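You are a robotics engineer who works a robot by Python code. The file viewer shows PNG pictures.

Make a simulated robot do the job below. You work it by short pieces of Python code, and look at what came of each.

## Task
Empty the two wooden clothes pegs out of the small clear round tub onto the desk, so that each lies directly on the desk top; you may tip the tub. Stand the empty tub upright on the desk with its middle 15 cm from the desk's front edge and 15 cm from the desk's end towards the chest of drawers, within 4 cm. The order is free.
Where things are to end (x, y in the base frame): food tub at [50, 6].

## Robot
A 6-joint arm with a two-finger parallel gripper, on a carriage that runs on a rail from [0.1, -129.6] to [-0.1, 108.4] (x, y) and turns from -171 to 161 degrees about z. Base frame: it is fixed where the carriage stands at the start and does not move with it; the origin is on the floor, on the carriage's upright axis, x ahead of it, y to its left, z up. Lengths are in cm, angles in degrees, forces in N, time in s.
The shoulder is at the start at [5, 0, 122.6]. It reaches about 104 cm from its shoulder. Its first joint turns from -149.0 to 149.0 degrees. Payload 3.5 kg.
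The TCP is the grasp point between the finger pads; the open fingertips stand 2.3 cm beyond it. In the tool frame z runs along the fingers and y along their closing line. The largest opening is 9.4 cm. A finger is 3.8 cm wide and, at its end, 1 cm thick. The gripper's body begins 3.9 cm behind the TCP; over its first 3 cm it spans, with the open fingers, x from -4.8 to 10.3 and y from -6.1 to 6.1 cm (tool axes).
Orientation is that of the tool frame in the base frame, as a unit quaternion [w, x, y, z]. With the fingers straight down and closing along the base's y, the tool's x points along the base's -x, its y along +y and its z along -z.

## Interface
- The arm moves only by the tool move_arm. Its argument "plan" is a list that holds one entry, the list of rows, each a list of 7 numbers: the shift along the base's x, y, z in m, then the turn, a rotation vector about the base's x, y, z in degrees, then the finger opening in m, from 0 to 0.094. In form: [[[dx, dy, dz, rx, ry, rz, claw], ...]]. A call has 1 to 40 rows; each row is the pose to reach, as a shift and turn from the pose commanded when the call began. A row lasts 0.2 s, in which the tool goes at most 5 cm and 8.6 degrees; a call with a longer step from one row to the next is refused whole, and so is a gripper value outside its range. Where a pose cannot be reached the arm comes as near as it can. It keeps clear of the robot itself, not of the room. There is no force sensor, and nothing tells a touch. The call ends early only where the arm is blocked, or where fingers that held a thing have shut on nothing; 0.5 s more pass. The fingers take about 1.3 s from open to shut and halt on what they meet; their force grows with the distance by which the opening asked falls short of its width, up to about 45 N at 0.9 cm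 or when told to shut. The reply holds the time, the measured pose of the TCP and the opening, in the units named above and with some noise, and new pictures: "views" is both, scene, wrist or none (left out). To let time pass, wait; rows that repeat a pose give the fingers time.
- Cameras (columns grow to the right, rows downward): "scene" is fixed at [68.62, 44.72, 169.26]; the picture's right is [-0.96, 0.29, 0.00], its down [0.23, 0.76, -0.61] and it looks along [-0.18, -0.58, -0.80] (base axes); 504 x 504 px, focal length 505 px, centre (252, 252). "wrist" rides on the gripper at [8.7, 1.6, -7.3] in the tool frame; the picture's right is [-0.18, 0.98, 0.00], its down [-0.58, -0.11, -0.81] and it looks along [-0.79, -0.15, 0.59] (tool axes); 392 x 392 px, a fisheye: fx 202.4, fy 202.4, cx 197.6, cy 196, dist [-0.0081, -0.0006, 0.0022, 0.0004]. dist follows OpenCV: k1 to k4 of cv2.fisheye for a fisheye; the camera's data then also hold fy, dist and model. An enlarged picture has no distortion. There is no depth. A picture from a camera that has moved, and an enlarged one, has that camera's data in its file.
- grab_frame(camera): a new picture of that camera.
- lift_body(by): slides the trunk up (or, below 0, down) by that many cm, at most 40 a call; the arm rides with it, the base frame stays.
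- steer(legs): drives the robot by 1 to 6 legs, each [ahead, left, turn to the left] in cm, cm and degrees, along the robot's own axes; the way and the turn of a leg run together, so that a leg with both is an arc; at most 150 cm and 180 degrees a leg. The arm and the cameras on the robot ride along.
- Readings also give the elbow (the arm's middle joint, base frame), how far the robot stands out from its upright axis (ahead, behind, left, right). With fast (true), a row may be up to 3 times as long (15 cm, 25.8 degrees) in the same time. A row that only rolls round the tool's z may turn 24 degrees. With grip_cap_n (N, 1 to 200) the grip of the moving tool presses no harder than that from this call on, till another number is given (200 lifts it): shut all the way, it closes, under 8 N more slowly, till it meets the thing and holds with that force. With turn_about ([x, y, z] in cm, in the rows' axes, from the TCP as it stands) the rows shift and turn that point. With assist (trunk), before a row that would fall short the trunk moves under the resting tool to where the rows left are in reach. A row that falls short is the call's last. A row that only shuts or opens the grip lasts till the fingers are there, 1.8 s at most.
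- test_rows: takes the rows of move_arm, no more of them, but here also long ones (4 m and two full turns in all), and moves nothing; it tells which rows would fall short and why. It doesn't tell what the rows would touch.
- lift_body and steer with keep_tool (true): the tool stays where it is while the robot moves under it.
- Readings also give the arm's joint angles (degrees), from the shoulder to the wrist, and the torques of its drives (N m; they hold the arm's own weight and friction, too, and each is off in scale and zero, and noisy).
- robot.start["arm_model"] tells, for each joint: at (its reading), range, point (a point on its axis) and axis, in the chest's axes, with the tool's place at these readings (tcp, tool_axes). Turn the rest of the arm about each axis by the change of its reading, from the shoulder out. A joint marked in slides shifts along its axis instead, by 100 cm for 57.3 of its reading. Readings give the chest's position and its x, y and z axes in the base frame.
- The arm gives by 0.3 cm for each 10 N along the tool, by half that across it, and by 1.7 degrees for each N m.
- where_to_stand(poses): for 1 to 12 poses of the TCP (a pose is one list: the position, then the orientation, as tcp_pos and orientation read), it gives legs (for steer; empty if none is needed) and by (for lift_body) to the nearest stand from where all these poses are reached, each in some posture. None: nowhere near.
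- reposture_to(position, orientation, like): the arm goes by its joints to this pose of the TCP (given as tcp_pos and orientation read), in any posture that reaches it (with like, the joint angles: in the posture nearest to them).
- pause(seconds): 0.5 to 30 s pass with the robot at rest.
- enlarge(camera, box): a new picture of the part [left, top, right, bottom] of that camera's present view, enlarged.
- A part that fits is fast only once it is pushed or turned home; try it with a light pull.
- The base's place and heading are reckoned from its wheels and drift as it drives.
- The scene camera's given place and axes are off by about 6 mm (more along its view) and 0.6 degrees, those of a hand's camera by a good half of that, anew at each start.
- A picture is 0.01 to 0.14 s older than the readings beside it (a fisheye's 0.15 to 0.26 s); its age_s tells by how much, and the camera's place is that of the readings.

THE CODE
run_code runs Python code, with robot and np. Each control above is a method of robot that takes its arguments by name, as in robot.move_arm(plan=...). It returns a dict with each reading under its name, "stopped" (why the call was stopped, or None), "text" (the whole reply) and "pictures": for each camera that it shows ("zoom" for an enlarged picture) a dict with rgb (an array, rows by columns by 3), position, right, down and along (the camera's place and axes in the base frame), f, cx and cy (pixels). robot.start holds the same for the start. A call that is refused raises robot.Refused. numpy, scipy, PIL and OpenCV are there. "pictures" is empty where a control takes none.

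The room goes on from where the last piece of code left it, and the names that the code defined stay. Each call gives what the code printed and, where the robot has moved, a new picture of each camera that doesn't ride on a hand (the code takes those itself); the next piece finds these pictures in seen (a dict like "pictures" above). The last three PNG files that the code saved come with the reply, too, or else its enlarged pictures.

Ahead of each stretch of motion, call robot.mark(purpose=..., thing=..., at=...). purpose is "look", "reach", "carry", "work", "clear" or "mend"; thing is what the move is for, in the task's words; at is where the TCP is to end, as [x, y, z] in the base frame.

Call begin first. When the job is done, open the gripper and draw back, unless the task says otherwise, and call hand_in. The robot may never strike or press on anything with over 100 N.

Request:
begin()

```text
The code runs in /workdir/runs/start0.
time: 0.0
tcp_pos: [26.87, -41.58, 105.33]
orientation: [0.0, 0.0, 1.0, 0.001]
width: 9.4
joint angles: [62.1, 0.0, 2.0, 2.0, 0.0, -90.0, -62.1]
joint torques: [-0.21, -0.06, 0.09, -0.17, -0.06, -0.01, 0.01]
elbow: [22.18, -32.39, 122.67]
trunk travel left (down, up): [-75.1, 21.9]
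robot x, y, heading: [0.27, -0.09, -0.1]
stands out: [32.0, 21.8, 129.4, 150.6]
chest position: [-0.05, 0.01, 122.59]
chest axes: [[1.0, 0.0, 0.0], [0.0, 1.0, 0.0], [0.0, 0.0, 1.0]]
at 0 s; pictures: scene
```

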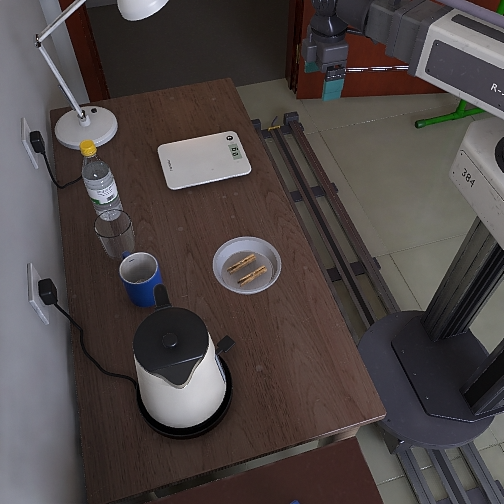

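```python
from PIL import Image
import json
print({k:v for k,v in robot.start.items() if k not in('pictures',)})
s=robot.start['pictures']['scene']
print({k:v for k,v in s.items() if k!='rgb'})
z=robot.enlarge(camera='scene',box=[197,215,297,315])['pictures']['zoom']
print({k:v for k,v in z.items() if k!='rgb'}, z['rgb'].shape)
Image.fromarray(z['rgb']).save('z1.png')
w=robot.grab_frame(camera='wrist')['pictures']['wrist']
print({k:v for k,v in w.items() if k!='rgb'})
Image.fromarray(w['rgb']).resize((784,784),Image.LANCZOS).save('w0.png')
Image.fromarray(s['rgb']).resize((1008,1008),Image.LANCZOS).save('s0.png')
```

```text
{'stopped': None, 'text': 'time: 0.0\ntcp_pos: [26.87, -41.58, 105.33]\norientation: [0.0, 0.0, 1.0, 0.001]\nwidth: 9.4\njoint angles: [62.1, 0.0, 2.0, 2.0, 0.0, -90.0, -62.1]\njoint torques: [-0.21, -0.06, 0.09, -0.17, -0.06, -0.01, 0.01]\nelbow: [22.18, -32.39, 122.67]\ntrunk travel left (down, up): [-75.1, 21.9]\nrobot x, y, heading: [0.27, -0.09, -0.1]\nstands out: [32.0, 21.8, 129.4, 150.6]\nchest position: [-0.05, 0.01, 122.59]\nchest axes: [[1.0, 0.0, 0.0], [0.0, 1.0, 0.0], [0.0, 0.0, 1.0]]', 'time': 0.0, 'tcp_pos': [26.87, -41.58, 105.33], 'orientation': [0.0, 0.0, 1.0, 0.001], 'width': 9.4, 'joint angles': [62.1, 0.0, 2.0, 2.0, 0.0, -90.0, -62.1], 'joint torques': [-0.21, -0.06, 0.09, -0.17, -0.06, -0.01, 0.01], 'elbow': [22.18, -32.39, 122.67], 'trunk travel left (down, up)': [-75.1, 21.9], 'robot x, y, heading': [0.27, -0.09, -0.1], 'stands out': [32.0, 21.8, 129.4, 150.6], 'chest position': [-0.05, 0.01, 122.59], 'chest axes': [[1.0, 0.0, 0.0], [0.0, 1.0, 0.0], [0.0, 0.0, 1.0]], 'arm_model': {'at': [62.08, 0.0, 2.0, 2.0, -0.02, -89.99, -62.07], 'range': [[-147.0, 147.0], [0.0, 0.0], [0.0, 14.0], [0.0, 14.0], [-164.0, 164.0], [-115.0, 115.0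], [-172.0, 172.0]], 'point': [[5.0, 0.0, -11.0], [5.0, 0.0, 0.0], [19.75, -27.82, 0.0], [22.32, -32.67, 0.0], [22.32, -32.67, 0.0], [27.0, -41.51, 0.0], [27.0, -41.51, -6.5]], 'axis': [[0.0, 0.0, -1.0], [0.0, 0.0, 0.0], [0.4683, -0.8836, 0.0], [0.4683, -0.8836, 0.0], [0.4683, -0.8836, 0.0], [-0.8836, -0.4683, 0.0004], [-0.0002, -0.0003, -1.0]], 'slides': [False, False, True, True, False, False, False], 'tcp': [26.99, -41.51, -17.2], 'tool_axes': [[-1.0, 0.0001, 0.0002], [0.0001, 1.0, -0.0003], [-0.0002, -0.0003, -1.0]]}}
{'position': array([ 68.62,  44.72, 169.26]), 'right': array([-0.956 ,  0.2934,  0.    ]), 'down': array([ 0.2334,  0.7604, -0.6061]), 'along': array([-0.1778, -0.5795, -0.7954]), 'f': 505.1, 'cx': 252.0, 'cy': 252.0, 'age_s': 0.045}
{'position': array([ 68.62,  44.72, 169.26]), 'right': array([-0.956 ,  0.2934,  0.    ]), 'down': array([ 0.2334,  0.7604, -0.6061]), 'along': array([-0.1778, -0.5795, -0.7954]), 'f': 2545.5, 'cx': 277.2, 'cy': 186.5, 'age_s': 0.045} (504, 504, 3)
{'position': array([ 18.32, -40.01, 112.58]), 'right': array([ 0.1832,  0.9831, -0.0012]), 'down': array([ 0.5819, -0.1075,  0.8061]), 'along': array([ 0.7924, -0.1484, -0.5917]), 'f': 202.4, 'cx': 197.6, 'cy': 196.0, 'fy': 202.4, 'dist': array([-0.0081, -0.0006,  0.0022,  0.0004]), 'model': 'fisheye', 'age_s': 0.226}
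at 0 s; pictures: z1.png, w0.png, s0.png
```

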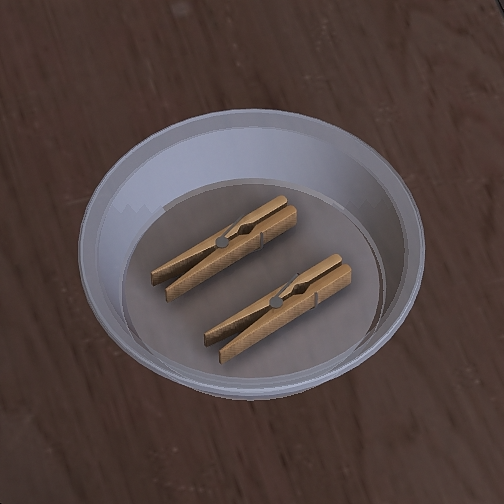

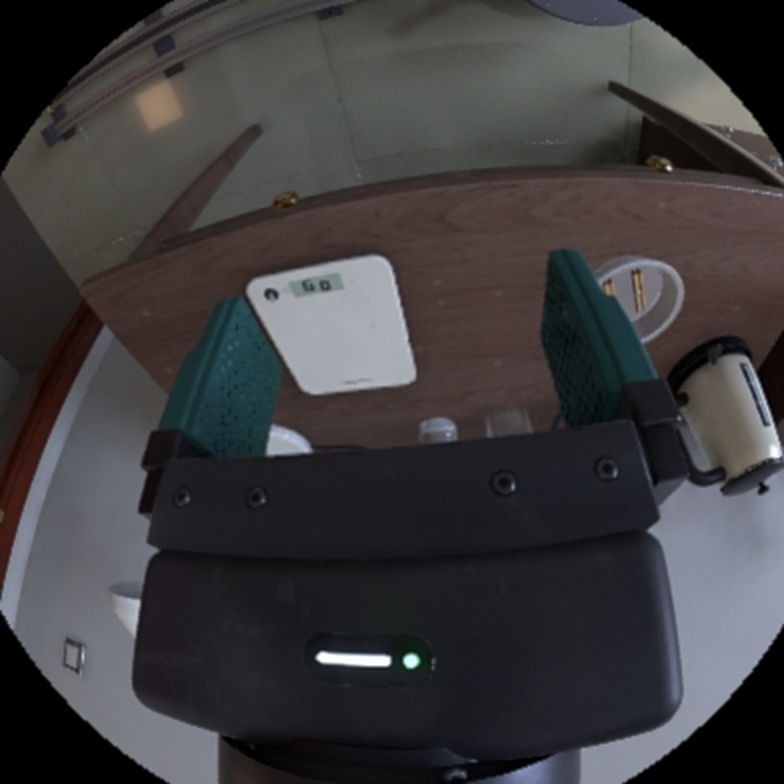

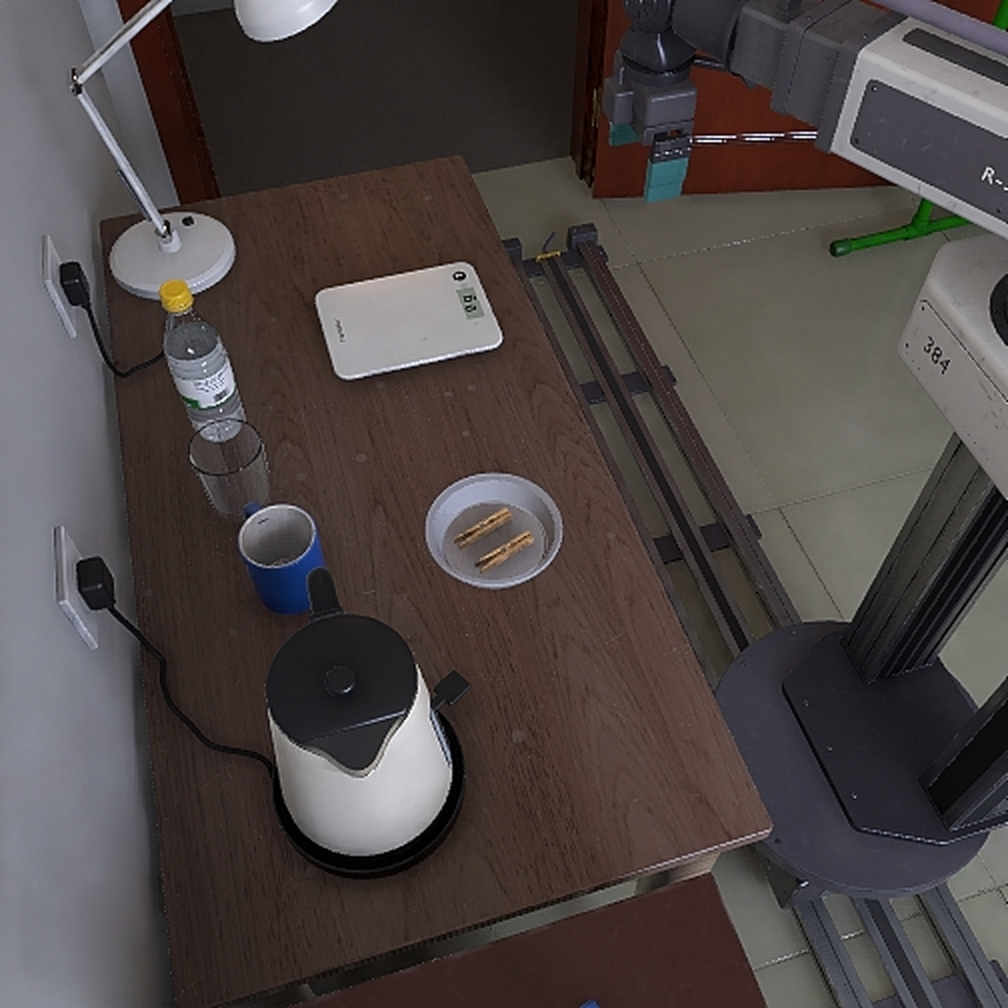

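```python
import cv2
from scipy.spatial.transform import Rotation as Rot
def ray(c,u,v):
    if c.get('model')=='fisheye':
        K=np.array([[c['f'],0,c['cx']],[0,c['fy'],c['cy']],[0,0,1.]])
        p=cv2.fisheye.undistortPoints(np.array([[[u,v]]],float),K,np.array(c['dist'],float))[0,0]
    else: p=[(u-c['cx'])/c['f'],(v-c['cy'])/c['f']]
    d=p[0]*np.array(c['right'])+p[1]*np.array(c['down'])+np.array(c['along'])
    return np.array(c['position'],float),d/np.linalg.norm(d)
def onz(c,u,v,z):
    o,d=ray(c,u,v); return o+d*(z-o[2])/d[2]
def tri(*rs):
    A=0;b=0
    for o,d in rs:
        M=np.eye(3)-np.outer(d,d);A=A+M;b=b+M@o
    p=np.linalg.solve(A,b)
    return p,[round(np.linalg.norm(np.cross(p-o,d)),2) for o,d in rs]
def proj(c,P):
    P=np.atleast_2d(P)-np.array(c['position'])
    q=np.stack([P@np.array(c[k]) for k in('right','down','along')],1)
    if c.get('model')=='fisheye':
        r=np.hypot(q[:,0],q[:,1]);t=np.arctan2(r,q[:,2]);k=c['dist']
        td=t*(1+k[0]*t**2+k[1]*t**4+k[2]*t**6+k[3]*t**8)
        return np.stack([c['cx']+c['f']*td*q[:,0]/r,c['cy']+c['fy']*td*q[:,1]/r],1)
    return np.stack([c['cx']+c['f']*q[:,0]/q[:,2],c['cy']+c['f']*q[:,1]/q[:,2]],1)
np.set_printoptions(precision=2,suppress=True)
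print(tri(ray(s,230,138),ray(w,135.5,147)))
print(tri(ray(s,231,78),ray(w,40.5,144)))
for zz in (72,74,75,76,78): print(zz,onz(s,385.5,415,zz),onz(s,231,78,zz),onz(s,50,110,zz))
zw=robot.enlarge(camera='wrist',box=[280,110,360,190])['pictures']['zoom']
print({k:v for k,v in zw.items() if k!='rgb'})
Image.fromarray(zw['rgb']).save('a.png')
zw2=robot.enlarge(camera='wrist',box=[115,110,215,210])['pictures']['zoom']
Image.fromarray(zw2['rgb']).save('b.png')
zs2=robot.enlarge(camera='scene',box=[152,110,257,215])['pictures']['zoom']
Image.fromarray(zs2['rgb']).save('c.png')
```

```text
(array([ 42.84, -58.6 ,  79.65]), [np.float64(0.44), np.float64(0.44)])
(array([ 34.98, -85.75,  78.43]), [np.float64(0.97), np.float64(0.97)])
72 [33.76 19.54 72.  ] [ 32.4  -96.82  72.  ] [ 90.24 -96.98  72.  ]
74 [34.48 20.06 74.  ] [ 33.14 -93.9   74.  ] [ 89.79 -94.07  74.  ]
75 [34.84 20.32 75.  ] [ 33.52 -92.45  75.  ] [ 89.57 -92.61  75.  ]
76 [35.2  20.58 76.  ] [ 33.89 -90.99  76.  ] [ 89.35 -91.16  76.  ]
78 [35.91 21.09 78.  ] [ 34.63 -88.08  78.  ] [ 88.9  -88.24  78.  ]
{'position': array([ 18.32, -40.01, 112.58]), 'right': array([ 0.18,  0.98, -0.  ]), 'down': array([ 0.58, -0.11,  0.81]), 'along': array([ 0.79, -0.15, -0.59]), 'f': 550.7, 'cx': -238.2, 'cy': 371.4, 'age_s': 0.226}
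at 0 s; pictures: a.png, b.png, c.png
```

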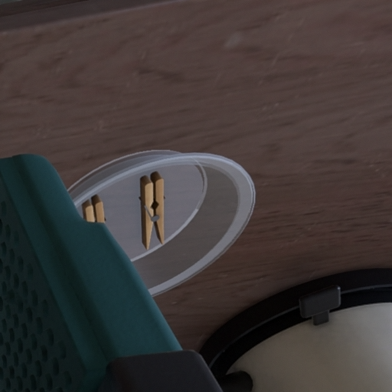

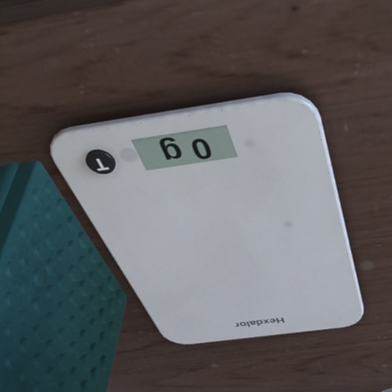

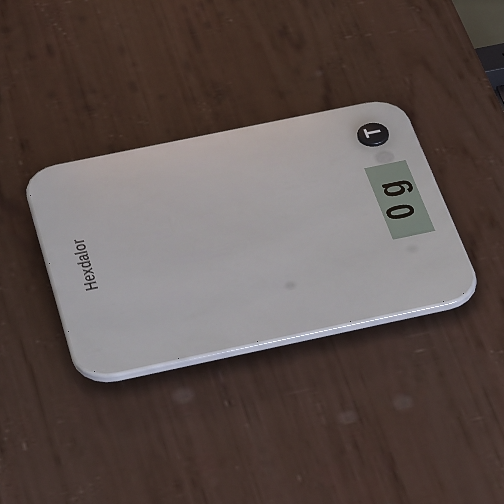

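```python
for a,b in [((373,134),(99,161)),((290,285),(288,224)),((412,249),(249,143)),((405,160),(131,140)),((435,231),(226,124)),((393,239),(238,157)),((364,168),(146,170))]:
    print(tri(ray(zs2,*a),ray(zw2,*b)))
print('peg',tri(ray(z,276,302),ray(zw,155,218)))
from scipy.optimize import least_squares
rim_s=[(79,250),(100,182),(150,135),(200,115),(250,109),(300,115),(350,137),(400,187),(425,255),(412,310),(380,352),(330,381),(255,396),(190,385),(140,358),(100,315)]
rim_w=[(200,153),(230,160),(250,179),(255,198),(247,224),(220,254),(190,276),(155,295)]
def fitc(obs,x0):
    def res(x):
        r=[]
        for c,pts in obs:
            for p in pts:
                q=onz(c,*p,x[2]); r.append(np.hypot(q[0]-x[0],q[1]-x[1])-x[3])
        return r
    o=least_squares(res,x0);return o.x,np.std(o.fun)
print(fitc([(z,rim_s),(zw,rim_w)],[50,-15,80,7]))
for zz in(78,79,80,81,82):
    P=np.array([onz(z,*p,zz)[:2] for p in rim_s])
    o=least_squares(lambda x:np.hypot(*(P-x[:2]).T)-x[2],[50,-15,7]);print(zz,o.x,np.std(o.fun))
bot=[(122,285),(135,240),(165,209),(200,192),(250,183),(300,191),(345,217),(372,255),(378,290),(365,330)]
for zz in(75,76,77,78):
    P=np.array([onz(z,*p,zz)[:2] for p in bot])
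    o=least_squares(lambda x:np.hypot(*(P-x[:2]).T)-x[2],[50,-15,7]);print(zz,o.x,np.std(o.fun))
```

```text
(array([ 42.9 , -58.65,  79.64]), [np.float64(0.45), np.float64(0.45)])
(array([ 50.26, -48.81,  79.23]), [np.float64(0.35), np.float64(0.35)])
(array([ 43.33, -49.48,  79.4 ]), [np.float64(0.31), np.float64(0.31)])
(array([ 41.78, -56.11,  79.64]), [np.float64(0.4), np.float64(0.4)])
(array([ 41.76, -50.38,  79.49]), [np.float64(0.31), np.float64(0.31)])
(array([ 44.12, -50.39,  79.51]), [np.float64(0.33), np.float64(0.33)])
(array([ 44.1 , -56.19,  79.55]), [np.float64(0.43), np.float64(0.43)])
peg (array([ 50.21, -15.54,  78.32]), [np.float64(0.02), np.float64(0.02)])
(array([ 50.73, -17.55,  80.01,   7.52]), np.float64(0.13350507936616726))
78 [ 50.27 -18.92   7.73] 0.12951991590923748
79 [ 50.47 -18.22   7.64] 0.1281006751037648
80 [ 50.67 -17.52   7.56] 0.12668143429825537
81 [ 50.87 -16.82   7.47] 0.12526219349276066
82 [ 51.07 -16.13   7.39] 0.12384295268726941
75 [ 50.37 -19.01   5.78] 0.027426657880311168
76 [ 50.57 -18.33   5.72] 0.02713568972966544
77 [ 50.76 -17.65   5.66] 0.026844721579012593
78 [ 50.95 -16.98   5.6 ] 0.026553753428360836
at 0 s; pictures: none, as the robot has not moved
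```

```python
z=robot.enlarge(camera='scene',box=[205,223,289,307])['pictures']['zoom']
im=z['rgb'].astype(int)
m=((im[...,2]-im[...,0])>0).astype(np.uint8)
m=cv2.morphologyEx(m,cv2.MORPH_OPEN,np.ones((3,3)))
cs,_=cv2.findContours(m,cv2.RETR_EXTERNAL,cv2.CHAIN_APPROX_NONE)
c=max(cs,key=cv2.contourArea)[:,0]
pts=c[c[:,1]<340][::8]
for zz in(79,80,81,82,83):
    P=np.array([onz(z,*p,zz)[:2] for p in pts])
    o=least_squares(lambda x:np.hypot(*(P-x[:2]).T)-x[2],[50,-15,7]);print(zz,o.x,np.std(o.fun))
zw=robot.enlarge(camera='wrist',box=[290,120,350,180])['pictures']['zoom']
Image.fromarray(z['rgb']).resize((1008,1008),Image.LANCZOS).save('a.png')
Image.fromarray(zw['rgb']).resize((784,784),Image.LANCZOS).save('b.png')
g=robot.enlarge(camera='scene',box=[280,0,400,120])['pictures']['zoom']
Image.fromarray(g['rgb']).save('c.png')
```

```text
79 [ 50.46 -18.36   7.59] 0.03569948349956887
80 [ 50.66 -17.66   7.5 ] 0.0353039651802737
81 [ 50.86 -16.96   7.42] 0.034908446860979166
82 [ 51.06 -16.26   7.34] 0.03451292854168412
83 [ 51.26 -15.56   7.25] 0.03411741022238921
at 0 s; pictures: a.png, b.png, c.png
```

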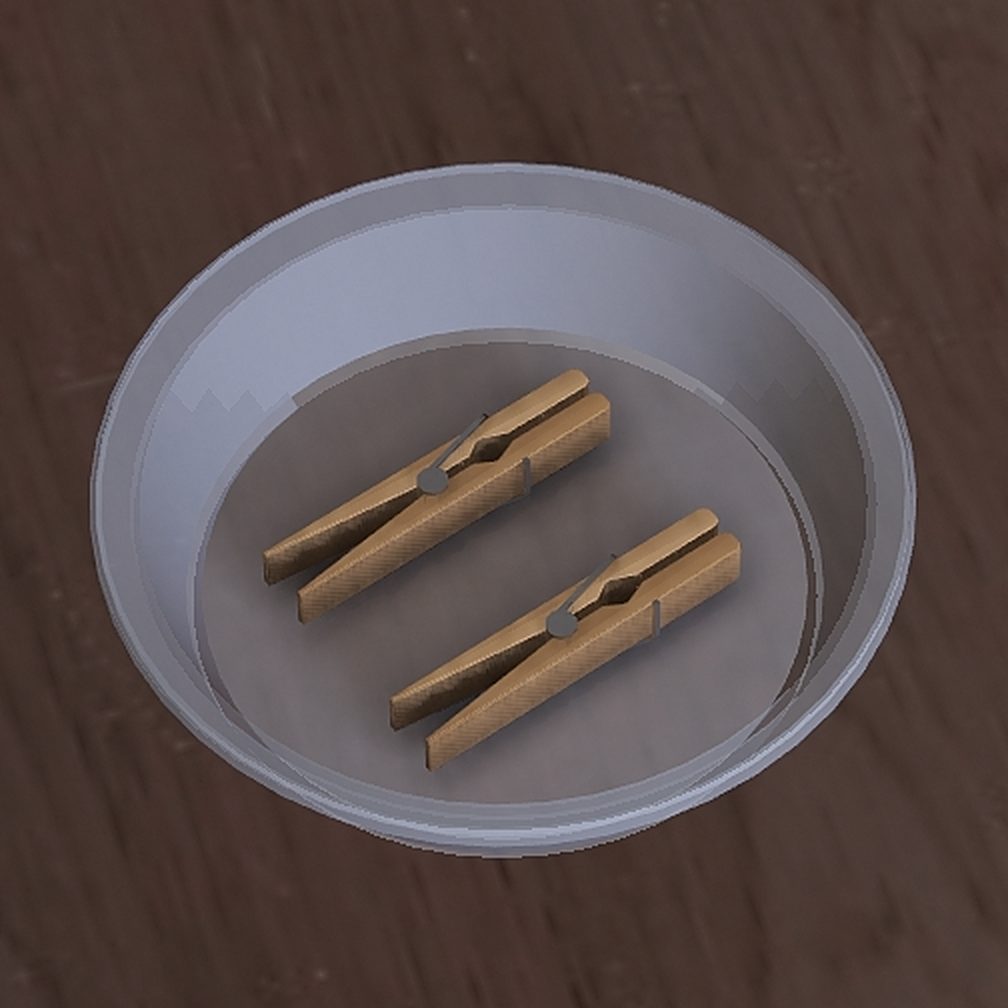

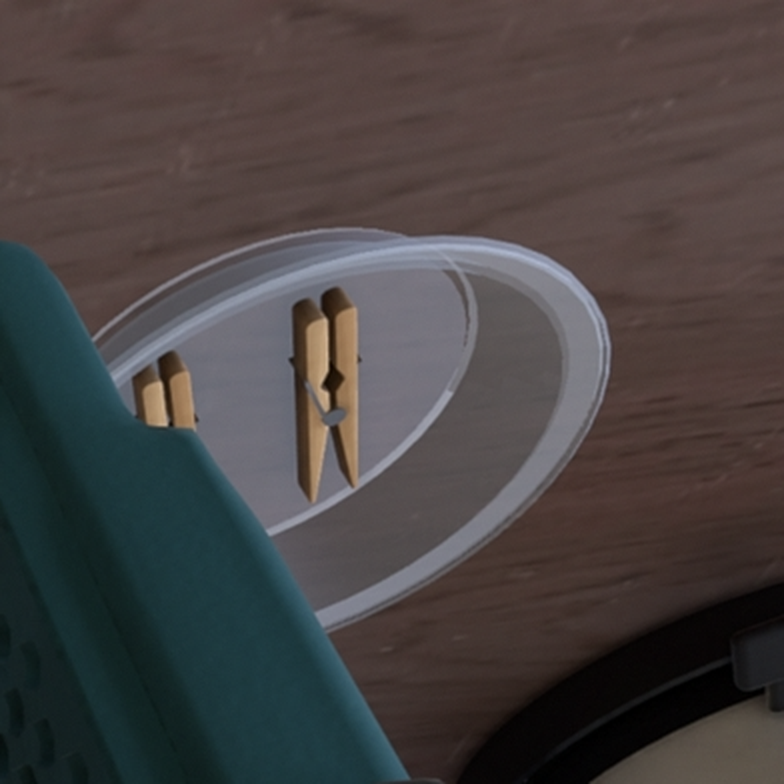

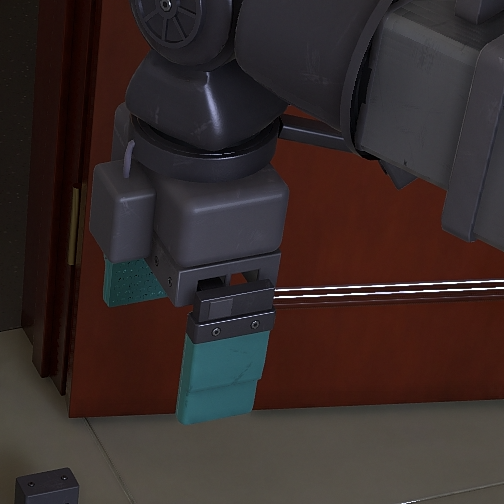

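```python
h=lambda p:((p[0]+.5)/2-.5,(p[1]+.5)/2-.5)
for a,b in [((562,624),(334,416)),((392,698),(314,502)),((428,740),(355,488)),((620,590),(333,381))]:
    print(tri(ray(z,*h(a)),ray(zw,*h(b))))
rim_w=[h(p) for p in [(450,236),(520,247),(570,277),(600,320),(610,365),(598,420),(560,478),(500,535),(420,588),(330,631)]]
print('rim',fitc([(z,pts[::6]),(zw,rim_w)],[50,-15,80,7]))
bot_s=[h(p) for p in [(500,327),(400,343),(300,395),(215,510),(191,610),(824,600),(795,490),(725,395),(620,343),(510,857)]]
bot_w=[h(p) for p in [(95,338),(150,295),(220,258),(290,235),(350,228),(400,235),(478,320),(455,395),(380,472),(275,535)]]
print('bot',fitc([(z,bot_s),(zw,bot_w)],[50,-15,77,6]))
for n,L in dict(A=[(265,552),(300,592),(580,372),(605,398),(432,481)],B=[(392,698),(428,740),(710,512),(737,538),(562,624)]).items():
    P=np.array([onz(z,*h(p),78.2) for p in L]);print(n,P)
    d=P[:2].mean(0)-P[2:4].mean(0);print(P[:4].mean(0),np.linalg.norm(d),np.degrees(np.arctan2(d[1],d[0])))
print('kettle',[onz(s,*p,77.5) for p in [(232,385),(228,405),(222,360),(185,438),(137,400)]])
print('scale',[onz(s,*p,79) for p in [(250,172),(172,189)]])
k=robot.enlarge(camera='scene',box=[120,280,400,504])['pictures']['zoom']
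Image.fromarray(k['rgb']).save('a.png')
k2=robot.enlarge(camera='wrist',box=[320,150,392,250])['pictures']['zoom']
Image.fromarray(k2['rgb']).save('b.png')
```

```text
(array([ 50.2 , -15.54,  78.31]), [np.float64(0.03), np.float64(0.03)])
(array([ 53.58, -14.9 ,  78.23]), [np.float64(0.02), np.float64(0.02)])
(array([ 53.22, -13.89,  78.19]), [np.float64(0.02), np.float64(0.02)])
(array([ 48.97, -15.98,  78.27]), [np.float64(0.04), np.float64(0.04)])
rim (array([ 50.71, -17.57,  80.21,   7.45]), np.float64(0.06601729366190066))
bot (array([ 50.66, -17.51,  77.22,   5.82]), np.float64(0.09387840780969013))
A [[ 54.92 -18.74  78.2 ]
 [ 54.55 -17.68  78.2 ]
 [ 48.15 -21.01  78.2 ]
 [ 47.88 -20.28  78.2 ]
 [ 51.53 -19.39  78.2 ]]
[ 51.37 -19.43  78.2 ] 7.146158367542464 19.92635562126835
B [[ 53.58 -14.94  78.2 ]
 [ 53.21 -13.87  78.2 ]
 [ 46.81 -17.2   78.2 ]
 [ 46.51 -16.49  78.2 ]
 [ 50.16 -15.59  78.2 ]]
[ 50.03 -15.62  78.2 ] 7.165366683488495 19.877259342343546
kettle [array([61.08,  7.16, 77.5 ]), array([62.84, 10.69, 77.5 ]), array([61.57,  1.63, 77.5 ]), array([71.77, 14.23, 77.5 ]), array([78.83,  4.78, 77.5 ])]
scale [array([ 41.39, -45.76,  79.  ]), array([ 61.66, -45.67,  79.  ])]
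at 0 s; pictures: a.png, b.png
```

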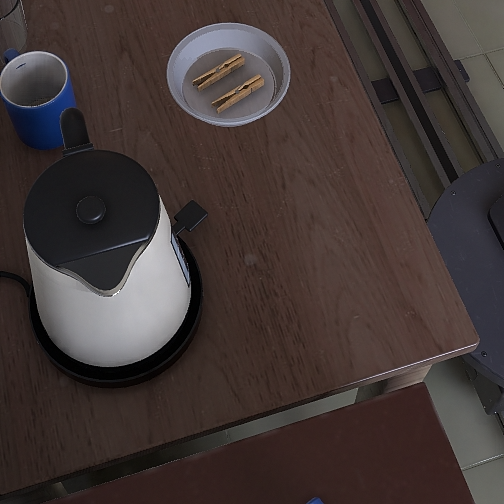

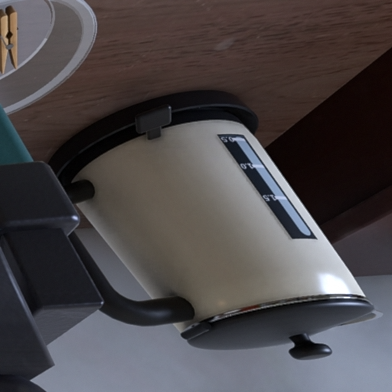

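```python
print('switch',tri(ray(k,208,213),ray(k2,171,110)),tri(ray(k,191,200),ray(k2,138,117)))
def Rq(q): return Rot.from_quat([q[1],q[2],q[3],q[0]])
def qR(R): q=R.as_quat(); return [q[3],q[0],q[1],q[2]]
R0=Rq([0,0,1,0])
def yaw(a): return Rot.from_euler('z',a,degrees=True)*R0
cmd=dict(p=np.array(robot.start['tcp_pos']),R=Rq(robot.start['orientation']),w=9.4)
def rows_from(poses):
    return [[*map(float,(np.array(p)-cmd['p'])/100),*map(float,(R*cmd['R'].inv()).as_rotvec(degrees=True)),float(w)/100] for p,R,w in poses]
from scipy.special import comb
def path(ctrl,R1=None,w1=None,n=None,step=3.5,rs=(0,1),ws=(0,1)):
    C=np.array([cmd['p']]+[np.array(c,float) for c in ctrl]);m=len(C)-1
    t=np.linspace(0,1,400)
    B=sum(comb(m,i)*((t**i*(1-t)**(m-i))[:,None])*C[i] for i in range(m+1))
    L=np.r_[0,np.cumsum(np.linalg.norm(np.diff(B,axis=0),axis=1))]
    R1=cmd['R'] if R1 is None else R1; w1=cmd['w'] if w1 is None else w1
    rv=(R1*cmd['R'].inv()).as_rotvec()
    n=n or max(3,int(np.ceil(1.5*L[-1]/step)))
    out=[]
    for i in range(1,n+1):
        u=i/n;e=3*u*u-2*u**3
        p=np.array([np.interp(e*L[-1],L,B[:,j]) for j in range(3)])
        f=lambda ab:float(np.clip((e-ab[0])/(ab[1]-ab[0]),0,1))
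        out.append((p,Rot.from_rotvec(rv*f(rs))*cmd['R'],cmd['w']+(w1-cmd['w'])*f(ws)))
    return out
def go(poses,**kw):
    r=robot.move_arm(plan=[rows_from(poses)],**kw)
    cmd.update(p=np.array(poses[-1][0]),R=poses[-1][1],w=poses[-1][2])
    print(r['text'],'\nstopped',r['stopped'],'cmd',cmd['p']);return r
P=path([[44,-25,102],[51.1,-19.5,95],[51.1,-19.5,86]],yaw(20),3.2,step=4.6,rs=(0,.85),ws=(0,.85))
print(len(P),robot.test_rows(plan=[rows_from(P+[([51.1,-19.5,79.8],yaw(20),3.2),([51,-36,79.8],yaw(20),3.2),([50,-1,80],yaw(0),3.2)])])['text'])
```

```text
switch (array([58.45,  0.29, 80.8 ]), [np.float64(0.13), np.float64(0.13)]) (array([59.6 , -1.81, 80.44]), [np.float64(0.06), np.float64(0.06)])
14 would fall short: row 2, 3, 4, 5, 6, 7, 8, 9, 10, 11, 12, 13, 14, 15, 16, 17 (row 2: the arm can't take that pose from this posture; short by 0.9 cm and 0.0 degrees; no clear posture reaches the last pose from here; with assist the robot looks for a place from which the rows are in reach)
at 0 s; pictures: scene
```

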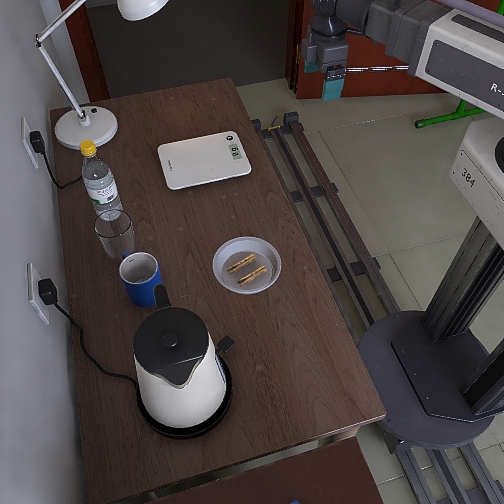

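```python
print(np.array(rows_from(P))[:3]*100)
for r_ in [[0,0,-.005],[0,0,-.02],[0,0,-.05],[0,0,-.2],[0,0,.03],[.05,0,0],[.24,.22,0],[0,.03,0]]:
    print(r_,robot.test_rows(plan=[[r_+[0,0,0,.094]]])['text'])
print(robot.where_to_stand(poses=[[51.1,-19.5,79.8]+qR(yaw(20))])['text'])
print(robot.where_to_stand(poses=[[51.1,-19.5,79.8]+qR(yaw(20)),[51.1,-19.5,86]+qR(yaw(20))])['text'])
```

```text
[[  0.43   0.41  -0.08  -0.19  -0.03  34.3    9.29]
 [  1.63   1.57  -0.33  -0.74  -0.13 130.34   9.  ]
 [  3.46   3.33  -0.76  -1.58  -0.28 277.83   8.54]]
[0, 0, -0.005] would fall short: row 1 (row 1: the arm can't take that pose from this posture; short by 0.5 cm and 0.0 degrees; no clear posture reaches the last pose from here; with assist the robot looks for a place from which the rows are in reach)
[0, 0, -0.02] would fall short: row 1 (row 1: the arm can't take that pose from this posture; short by 2.0 cm and 0.0 degrees; no clear posture reaches the last pose from here; with assist the robot looks for a place from which the rows are in reach)
[0, 0, -0.05] would fall short: row 1 (row 1: the arm can't take that pose from this posture; short by 5.0 cm and 0.0 degrees; the last pose is in reach with the trunk moved by -5.0 cm; with assist the robot looks for a place from which the rows are in reach)
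[0, 0, -0.2] would fall short: row 1 (row 1: the arm can't take that pose from this posture; short by 20.0 cm and 0.0 degrees; the last pose is in reach with the trunk moved by -20.0 cm; with assist the robot looks for a place from which the rows are in reach)
[0, 0, 0.03] would fall short: row 1 (row 1: the arm can't take that pose from this posture; short by 3.0 cm and 0.0 degrees; no clear posture reaches the last pose from here; with assist the robot looks for a place from which the rows are in reach)
[0.05, 0, 0] every row is in reach
[0.24, 0.22, 0] every row is in reach
[0, 0.03, 0] every row is in reach
legs: None
by: None
legs: None
by: None
at 0 s; pictures: scene
```

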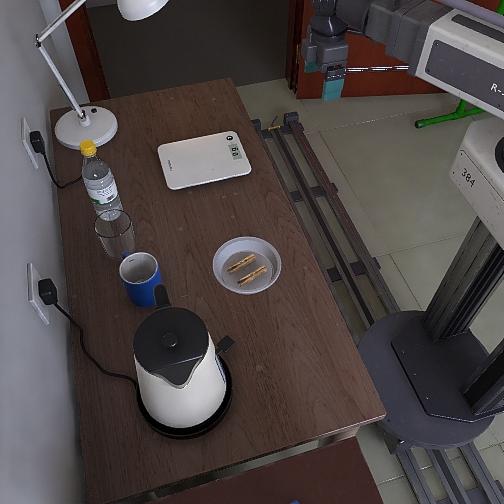

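```python
robot.mark(purpose='reach',thing='first wooden clothes peg',at=[51.0,-19.55,79.9])
r=go(path([[51.0,-19.55,cmd['p'][2]]],yaw(20),3.2,step=4.6))
def lift(by):
    r=robot.lift_body(by=float(by)); cmd['p']=cmd['p']+[0,0,by]
    print(r['text'],'\nstopped',r['stopped'],'cmd',cmd['p']);return r
if r['stopped'] is None:
    r=lift(-20)
w1=robot.grab_frame(camera='wrist')['pictures']['wrist']
Image.fromarray(w1['rgb']).resize((784,784),Image.LANCZOS).save('a.png')
z1=robot.enlarge(camera='wrist',box=[118,60,278,220])['pictures']['zoom']
Image.fromarray(z1['rgb']).resize((784,784),Image.LANCZOS).save('b.png')
```

```text
time: 2.8
tcp_pos: [51.07, -19.58, 105.32]
orientation: [0.001, -0.173, 0.985, -0.003]
width: 3.35
joint angles: [22.8, 0.0, 2.9, 2.9, -0.2, -89.8, -42.7]
joint torques: [0.28, -0.07, -0.25, -0.26, 0.08, 0.05, -0.05]
elbow: [41.83, -15.65, 122.7]
joints allow a turn about the tool's z of: [210.0, -130.0]
trunk travel left (down, up): [-75.1, 21.9]
robot x, y, heading: [0.27, -0.09, -0.1]
stands out: [56.2, 21.9, 129.4, 150.6]
chest position: [-0.05, 0.01, 122.59]
chest axes: [[1.0, 0.0, 0.0], [0.0, 1.0, 0.0], [0.0, 0.0, 1.0]] 
stopped None cmd [ 51.   -19.55 105.33]
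time: 5.5
tcp_pos: [51.19, -19.46, 85.47]
orientation: [0.001, -0.173, 0.985, -0.002]
width: 3.35
joint angles: [22.8, 0.0, 2.9, 2.9, -0.2, -89.8, -42.8]
joint torques: [-0.03, -0.05, 0.15, -0.04, -0.03, -0.01, 0.0]
elbow: [41.55, -15.36, 102.76]
trunk travel left (down, up): [-55.1, 41.9]
robot x, y, heading: [0.27, -0.09, -0.1]
stands out: [56.2, 21.9, 129.4, 150.6]
chest position: [-0.01, 0.01, 102.72]
chest axes: [[1.0, 0.0, 0.0], [0.0, 1.0, 0.0], [0.0, 0.0, 1.0]] 
stopped None cmd [ 51.   -19.55  85.33]
at 6 s; pictures: scene, a.png, b.png
```

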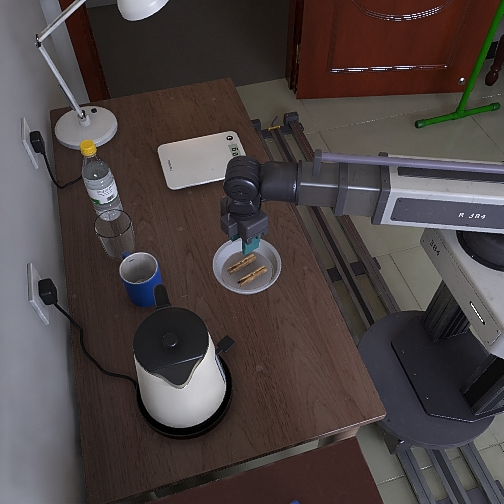

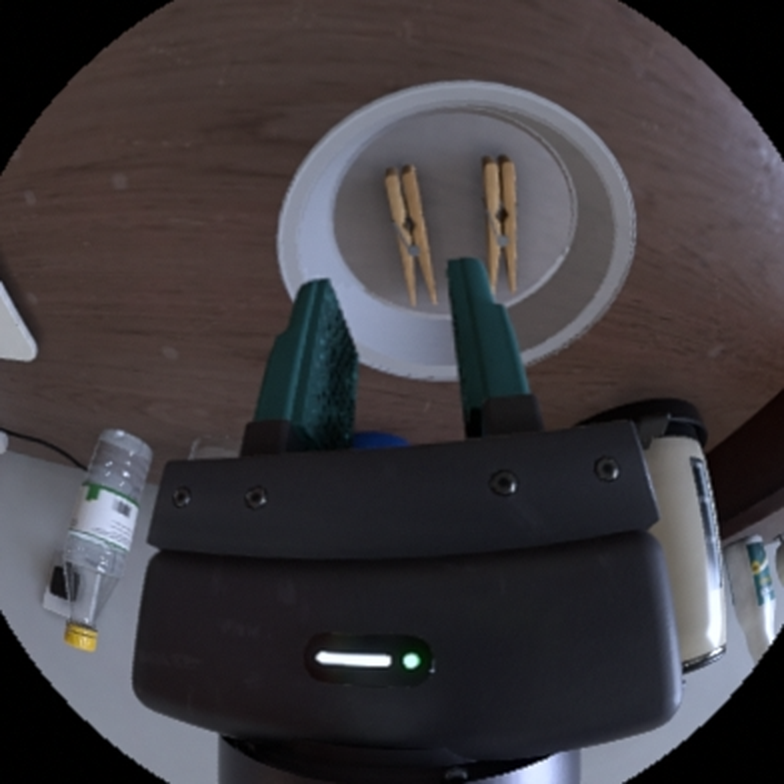

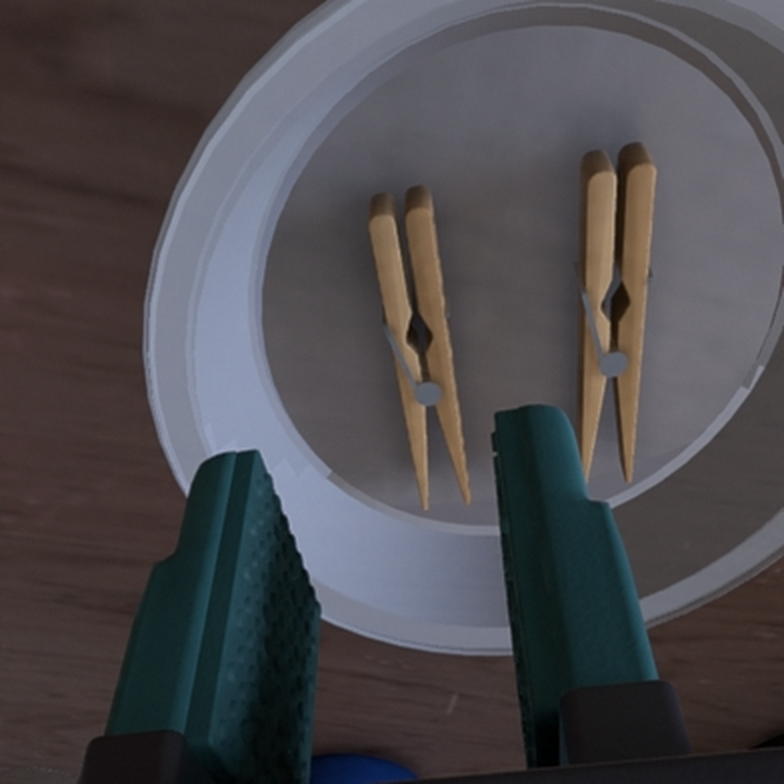

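```python
print('A coil',tri(ray(z,*h((432,481))),ray(z1,*h((428,393)))))
print('B coil',tri(ray(z,*h((562,624))),ray(z1,*h((613,364)))), tri(ray(zw,*h((334,416))),ray(z1,*h((613,364)))))
print('B tip',tri(ray(z,*h((428,740))),ray(z1,*h((629,482)))), tri(ray(zw,*h((355,488))),ray(z1,*h((629,482)))))
for p in [(428,393),(426,509),(468,503),(381,218),(421,211),(613,364)]: print(onz(z1,*h(p),78.25))
# finger tips check
tp=np.array(r['tcp_pos']);Rr=Rq(r['orientation'])
for y_ in(-1.675,1.675):
  for x_ in (1.9,-1.9): print(x_,y_,proj(z1,tp+Rr.apply([x_,y_,2.3]))*2+.5)
rim1=[h(p) for p in [(278,240),(290,185),(330,131),(400,89),(470,80),(540,96),(600,141),(636,230),(610,300),(560,348),(440,381)]]
print(fitc([(z,pts[::6]),(w1,rim1)],[50,-15,80,7]),fitc([(zw,rim_w),(w1,rim1)],[50,-15,80,7]))
zs=robot.enlarge(camera='scene',box=[205,213,289,297])['pictures']['zoom']
im=cv2.resize(zs['rgb'],(1008,1008),interpolation=cv2.INTER_CUBIC)
for y_ in(-1.675,1.675,2.675):
  for x_ in (1.9,-1.9):
    q=proj(zs,tp+Rr.apply([x_,y_,2.3]))[0]*2+.5;cv2.circle(im,tuple(int(v) for v in q),4,(255,0,0),-1)
Image.fromarray(im).save('a.png')
```

```text
A coil (array([ 51.52, -18.81,  78.78]), [np.float64(0.19), np.float64(0.19)])
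B coil (array([ 50.24, -15.25,  78.67]), [np.float64(0.03), np.float64(0.03)]) (array([ 51.02, -14.8 ,  77.38]), [np.float64(0.12), np.float64(0.12)])
B tip (array([ 53.19, -13.66,  78.42]), [np.float64(0.09), np.float64(0.09)]) (array([ 54.07, -13.12,  77.27]), [np.float64(0.13), np.float64(0.13)])
[ 51.7  -18.61  78.25]
[ 54.81 -18.03  78.25]
[ 54.46 -17.08  78.25]
[ 48.48 -20.1   78.25]
[ 48.26 -19.44  78.25]
[ 50.45 -15.07  78.25]
1.9 -1.675 [[256.21 457.1 ]]
-1.9 -1.675 [[321.45 620.84]]
1.9 1.675 [[481.8  421.37]]
-1.9 1.675 [[501.08 598.59]]
(array([ 50.78, -17.39,  80.5 ,   7.19]), np.float64(0.32198409094236946)) (array([ 51.2 , -16.85,  79.64,   7.3 ]), np.float64(0.09331416786977706))
at 6 s; pictures: a.png
```

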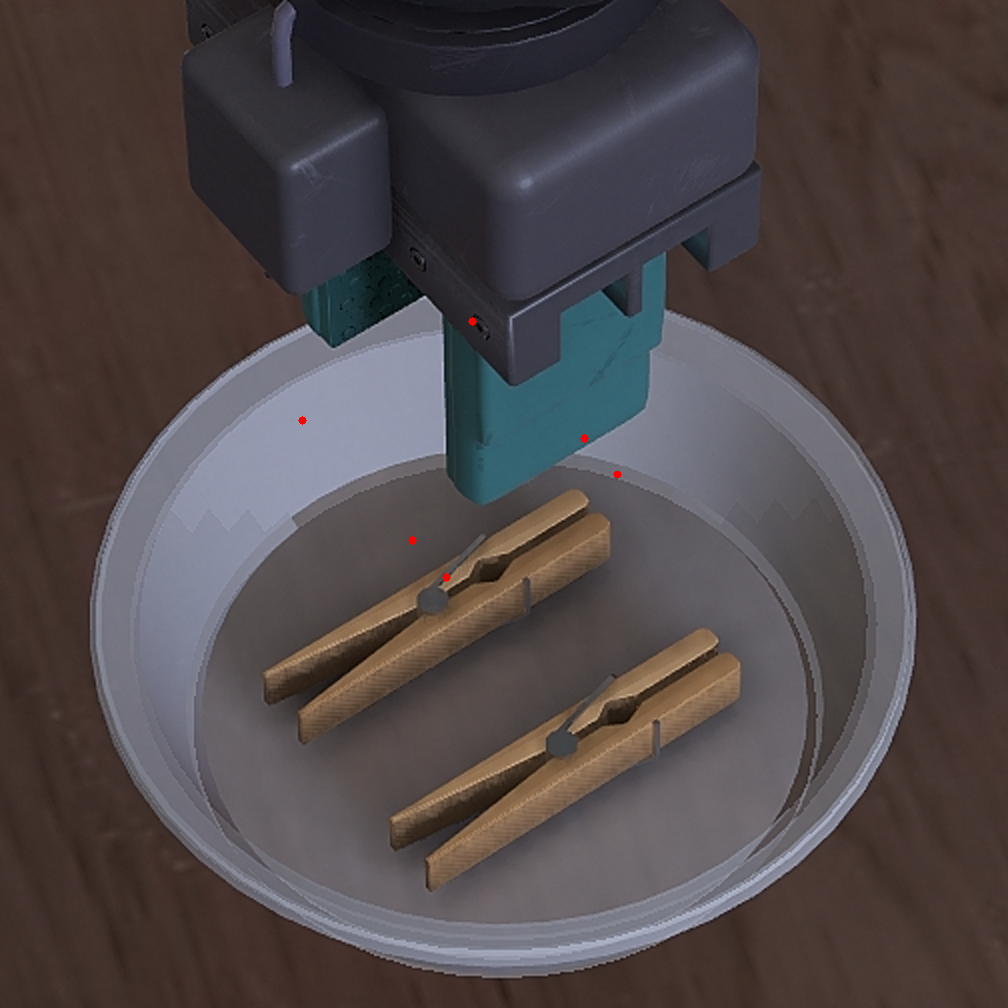

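```python
Rt0=Rq(robot.start['orientation']);tp0=np.array(robot.start['tcp_pos'])
tp1=tp.copy();Rt1=Rr
def adj(c,x):
    # x: shift and turn in the camera's own axes
    M=np.array([c['right'],c['down'],c['along']],float).T
    M2=M@Rot.from_rotvec(x[3:],degrees=True).as_matrix()
    d=dict(c);d.update(position=np.array(c['position'])+M@x[:3],right=M2[:,0],down=M2[:,1],along=M2[:,2]);return d
tracks={}
for i,(a,b) in enumerate([((373,134),(99,161)),((290,285),(288,224)),((412,249),(249,143)),((405,160),(131,140)),((435,231),(226,124)),((393,239),(238,157)),((364,168),(146,170))]):
    tracks['sc%d'%i]=[('s',zs2,a),('w',zw2,b)]
tracks['Bcoil']=[('s',z,h((562,624))),('w',zw,h((334,416))),('w',z1,h((613,364)))]
tracks['Bt1']=[('s',z,h((392,698))),('w',zw,h((314,502))),('w',z1,h((586,487)))]
tracks['Bt2']=[('s',z,h((428,740))),('w',zw,h((355,488))),('w',z1,h((629,482)))]
tracks['Acoil']=[('s',z,h((432,481))),('w',z1,h((428,393)))]
tracks['At1']=[('s',z,h((265,552))),('w',z1,h((426,509)))]
tracks['At2']=[('s',z,h((300,592))),('w',z1,h((468,503)))]
known=[('s',g,(181,424),tp0+Rt0.apply([-1.9,5.7,2.3]),.15),('s',g,(251,413),tp0+Rt0.apply([1.9,5.7,2.3]),.15),('s',g,(110,305),tp0+Rt0.apply([-1.9,-4.7,2.3]),.15),
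('s',zs,h((482,506)),tp1+Rt1.apply([-1.9,2.7,2.3]),.12),('s',zs,h((648,408)),tp1+Rt1.apply([1.9,2.7,2.3]),.12),('s',zs,h((335,348)),tp1+Rt1.apply([-1.9,-1.7,2.3]),.12),('s',zs,h((448,475)),tp1+Rt1.apply([-1.9,1.7,2.3]),.12),
('w',z1,h((259,451)),tp1+Rt1.apply([1.9,-1.72,2.3]),.1),('w',z1,h((496,412)),tp1+Rt1.apply([1.9,1.72,2.3]),.1),('w',z1,h((321,610)),tp1+Rt1.apply([-1.9,-1.72,2.3]),.15)]
def BA():
    names=list(tracks)
    X0=np.r_[np.zeros(12),np.concatenate([tri(*[ray(c,*p) for _,c,p in tracks[n]])[0] for n in names])]
    def res(X):
        xs={'s':X[:6],'w':X[6:12]}
        o=[X[:6]/[.5,.5,.8,.5,.5,.5],X[6:12]/.3]
        for i,n in enumerate(names):
            P=X[12+3*i:15+3*i]
            for t,c,p in tracks[n]:
                oo,d=ray(adj(c,xs[t]),*p);o.append(np.cross(P-oo,d)/(.05 if t=='s' else .07+.002*np.linalg.norm(P-oo)))
        for t,c,p,P,sg in known:
            oo,d=ray(adj(c,xs[t]),*p);o.append(np.cross(P-oo,d)/sg)
        return np.concatenate(o)
    o=least_squares(res,X0);C=np.sqrt(np.diag(np.linalg.inv(o.jac.T@o.jac)))
    print(o.x[:6],o.x[6:12],'rms',np.sqrt(np.mean(o.fun**2)))
    for i,n in enumerate(names):print(n,o.x[12+3*i:15+3*i],C[12+3*i:15+3*i])
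    return o.x[:6],o.x[6:12]
xs,xw=BA()
print('rim',fitc([(adj(z,xs),pts[::6]),(adj(w1,xw),rim1),(adj(zw,xw),rim_w)],[50,-15,80,7]))
print('bot',fitc([(adj(z,xs),bot_s),(adj(zw,xw),bot_w)],[50,-15,77,6]))
print(z1['position'],tp1+Rt1.apply([8.7,1.6,-7.3]))
```

```text
[-0.01  0.28 -0.   -0.52 -0.29  0.01] [-0.17  0.16  0.03  0.18  0.23 -0.02] rms 0.2619324413333316
sc0 [ 43.8  -59.14  77.95] [0.13 0.26 0.26]
sc1 [ 51.25 -48.87  77.83] [0.11 0.2  0.22]
sc2 [ 44.23 -49.65  77.8 ] [0.11 0.19 0.22]
sc3 [ 42.66 -56.54  77.92] [0.13 0.24 0.25]
sc4 [ 42.65 -50.61  77.82] [0.11 0.2  0.22]
sc5 [ 45.04 -50.57  77.93] [0.11 0.2  0.22]
sc6 [ 45.03 -56.57  77.92] [0.13 0.24 0.25]
Bcoil [ 51.01 -14.79  77.41] [0.07 0.09 0.14]
Bt1 [ 54.41 -14.16  77.37] [0.08 0.09 0.14]
Bt2 [ 54.04 -13.12  77.34] [0.08 0.09 0.14]
Acoil [ 52.38 -18.56  77.41] [0.07 0.09 0.15]
At1 [ 55.76 -17.95  77.36] [0.08 0.1  0.14]
At2 [ 55.38 -16.91  77.35] [0.08 0.1  0.14]
rim (array([ 51.53, -16.75,  79.33,   7.5 ]), np.float64(0.07681798179596386))
bot (array([ 51.49, -16.75,  76.23,   5.9 ]), np.float64(0.06666376088867264))
[ 42.38 -20.87  92.62] [ 42.45 -20.89  92.75]
at 6 s; pictures: none, as the robot has not moved
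```

```python
robot.mark(purpose='reach',thing='first wooden clothes peg',at=[51.8,-18.75,79.0])
r=go(path([[51.75,-18.78,cmd['p'][2]]],n=2))
r=lift(-6.35)
def wpic(box=[118,100,278,260]):
    a=robot.grab_frame(camera='wrist')['pictures']['wrist']
    Image.fromarray(a['rgb']).resize((784,784),Image.LANCZOS).save('a.png')
    b=robot.enlarge(camera='wrist',box=box)['pictures']['zoom']
    Image.fromarray(b['rgb']).resize((784,784),Image.LANCZOS).save('b.png')
    return adj(a,xw),adj(b,xw)
w2,z2=wpic([118,70,278,230])
```

```text
time: 6.4
tcp_pos: [51.93, -18.61, 85.32]
orientation: [0.001, -0.173, 0.985, -0.003]
width: 3.35
joint angles: [21.6, 0.0, 3.0, 3.0, -0.2, -89.9, -41.5]
joint torques: [-0.34, -0.06, 0.19, 0.19, 0.04, 0.02, 0.01]
elbow: [42.65, -15.05, 102.5]
joints allow a turn about the tool's z of: [210.0, -130.0]
trunk travel left (down, up): [-55.1, 41.9]
robot x, y, heading: [0.27, -0.09, -0.1]
stands out: [56.9, 21.9, 129.4, 150.6]
chest position: [-0.01, 0.01, 102.68]
chest axes: [[1.0, 0.0, 0.0], [0.0, 1.0, 0.0], [0.0, 0.0, 1.0]] 
stopped None cmd [ 51.75 -18.78  85.33]
time: 7.7
tcp_pos: [51.81, -18.63, 79.04]
orientation: [0.001, -0.173, 0.985, -0.002]
width: 3.35
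joint angles: [21.7, 0.0, 3.0, 3.0, -0.2, -89.8, -41.6]
joint torques: [-0.06, -0.08, 0.2, -0.04, -0.02, -0.01, -0.01]
elbow: [42.39, -14.82, 95.98]
trunk travel left (down, up): [-48.7, 48.3]
robot x, y, heading: [0.27, -0.09, -0.1]
stands out: [56.9, 21.8, 129.4, 150.6]
chest position: [0.1, -0.02, 96.18]
chest axes: [[1.0, 0.0, 0.0], [0.0, 1.0, 0.0], [0.0, 0.0, 1.0]] 
stopped None cmd [ 51.75 -18.78  78.98]
at 8 s; pictures: scene, a.png, b.png
```

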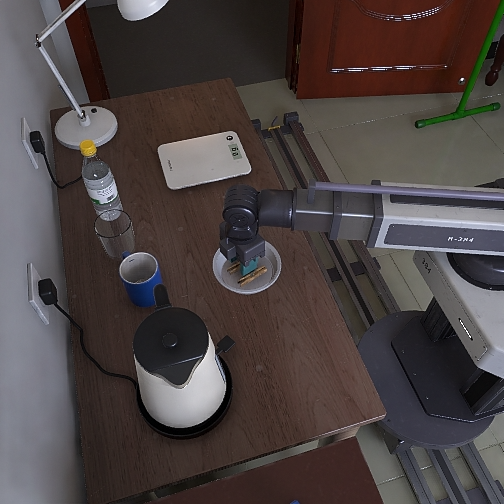

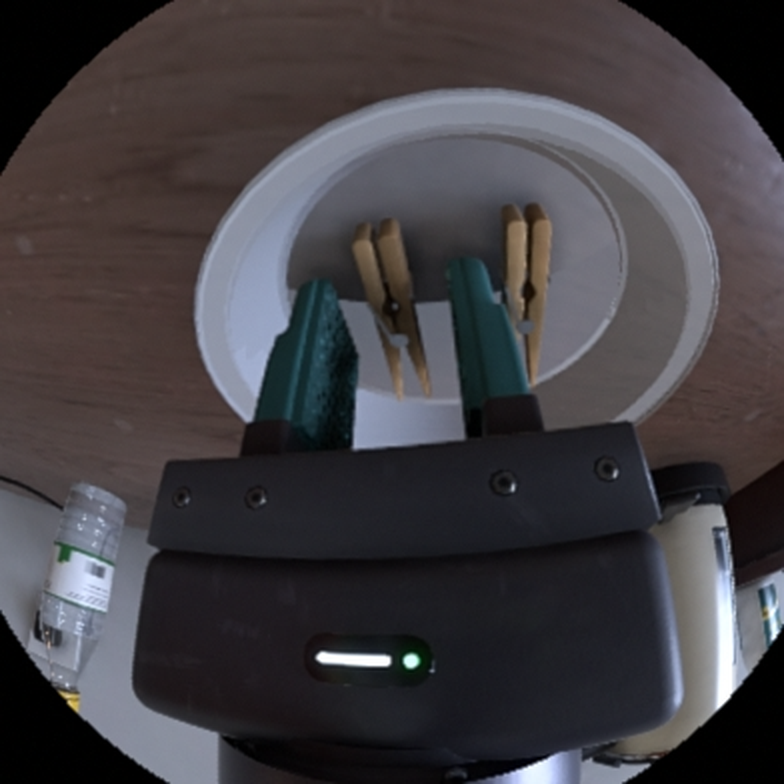

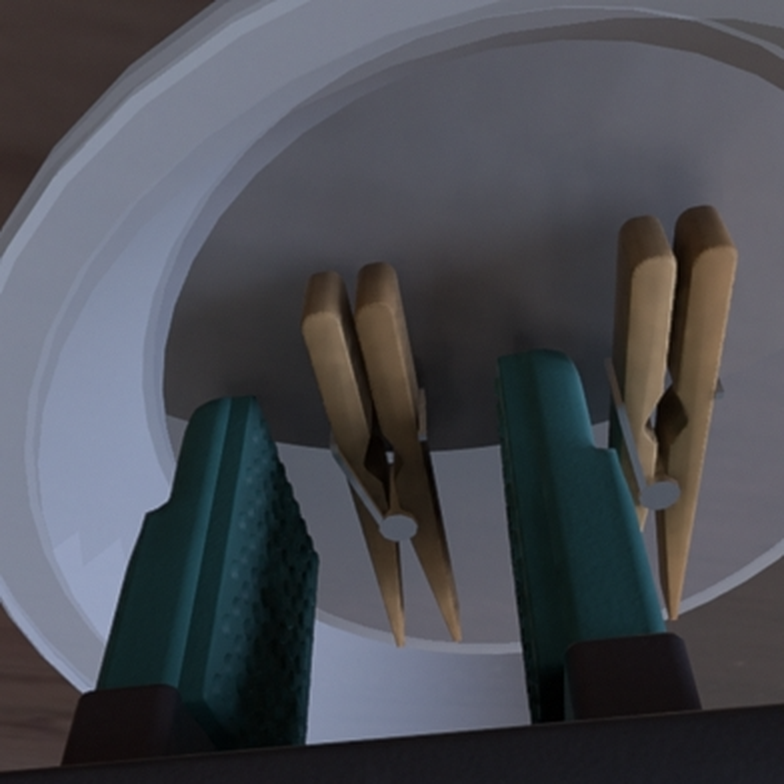

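```python
a=tri(ray(adj(z1,xw),*h((428,393))),ray(z2,*h((398,527))),ray(adj(z,xs),*h((432,481))));print(a)
print(tri(ray(adj(z1,xw),*h((613,364))),ray(z2,*h((660,494))),ray(adj(z,xs),*h((562,624)))))
assert a[0][2]>77.1
robot.mark(purpose='reach',thing='first wooden clothes peg',at=[51.8,-18.75,79.0])
r=go([(cmd['p'],cmd['R'],0)],grip_cap_n=12)
if 0.7<r['width']<1.7:
    robot.mark(purpose='carry',thing='first wooden clothes peg',at=[53,-36,78.9])
    r=lift(5)
w3,z3=wpic([118,70,278,230])
```

```text
(array([ 52.38, -18.54,  77.43]), [np.float64(0.02), np.float64(0.03), np.float64(0.01)])
(array([ 51.01, -14.77,  77.44]), [np.float64(0.03), np.float64(0.03), np.float64(0.0)])
time: 9.7
tcp_pos: [51.81, -18.63, 79.03]
orientation: [0.001, -0.173, 0.985, -0.002]
width: 1.17
joint angles: [21.7, 0.0, 3.0, 3.0, -0.2, -89.8, -41.6]
joint torques: [0.07, -0.07, 0.19, 0.14, -0.02, -0.01, -0.01]
elbow: [42.76, -15.0, 96.2]
joints allow a turn about the tool's z of: [210.0, -130.0]
trunk travel left (down, up): [-48.7, 48.3]
robot x, y, heading: [0.27, -0.09, -0.1]
stands out: [56.9, 21.9, 129.4, 150.6]
chest position: [0.1, -0.02, 96.17]
chest axes: [[1.0, 0.0, 0.0], [0.0, 1.0, 0.0], [0.0, 0.0, 1.0]] 
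stopped None cmd [ 51.75 -18.78  78.98]
time: 10.9
tcp_pos: [51.91, -18.54, 84.09]
orientation: [0.001, -0.173, 0.985, -0.002]
width: 1.17
joint angles: [21.7, 0.0, 3.0, 3.0, -0.2, -89.8, -41.6]
joint torques: [-0.02, -0.06, 0.02, 0.02, -0.03, -0.01, 0.0]
elbow: [42.41, -15.02, 101.05]
trunk travel left (down, up): [-53.7, 43.3]
robot x, y, heading: [0.27, -0.09, -0.1]
stands out: [56.9, 21.9, 129.4, 150.6]
chest position: [0.09, 0.02, 101.3]
chest axes: [[1.0, 0.0, 0.0], [0.0, 1.0, 0.0], [0.0, 0.0, 1.0]] 
stopped None cmd [ 51.75 -18.78  83.98]
at 11 s; pictures: scene, a.png, b.png
```

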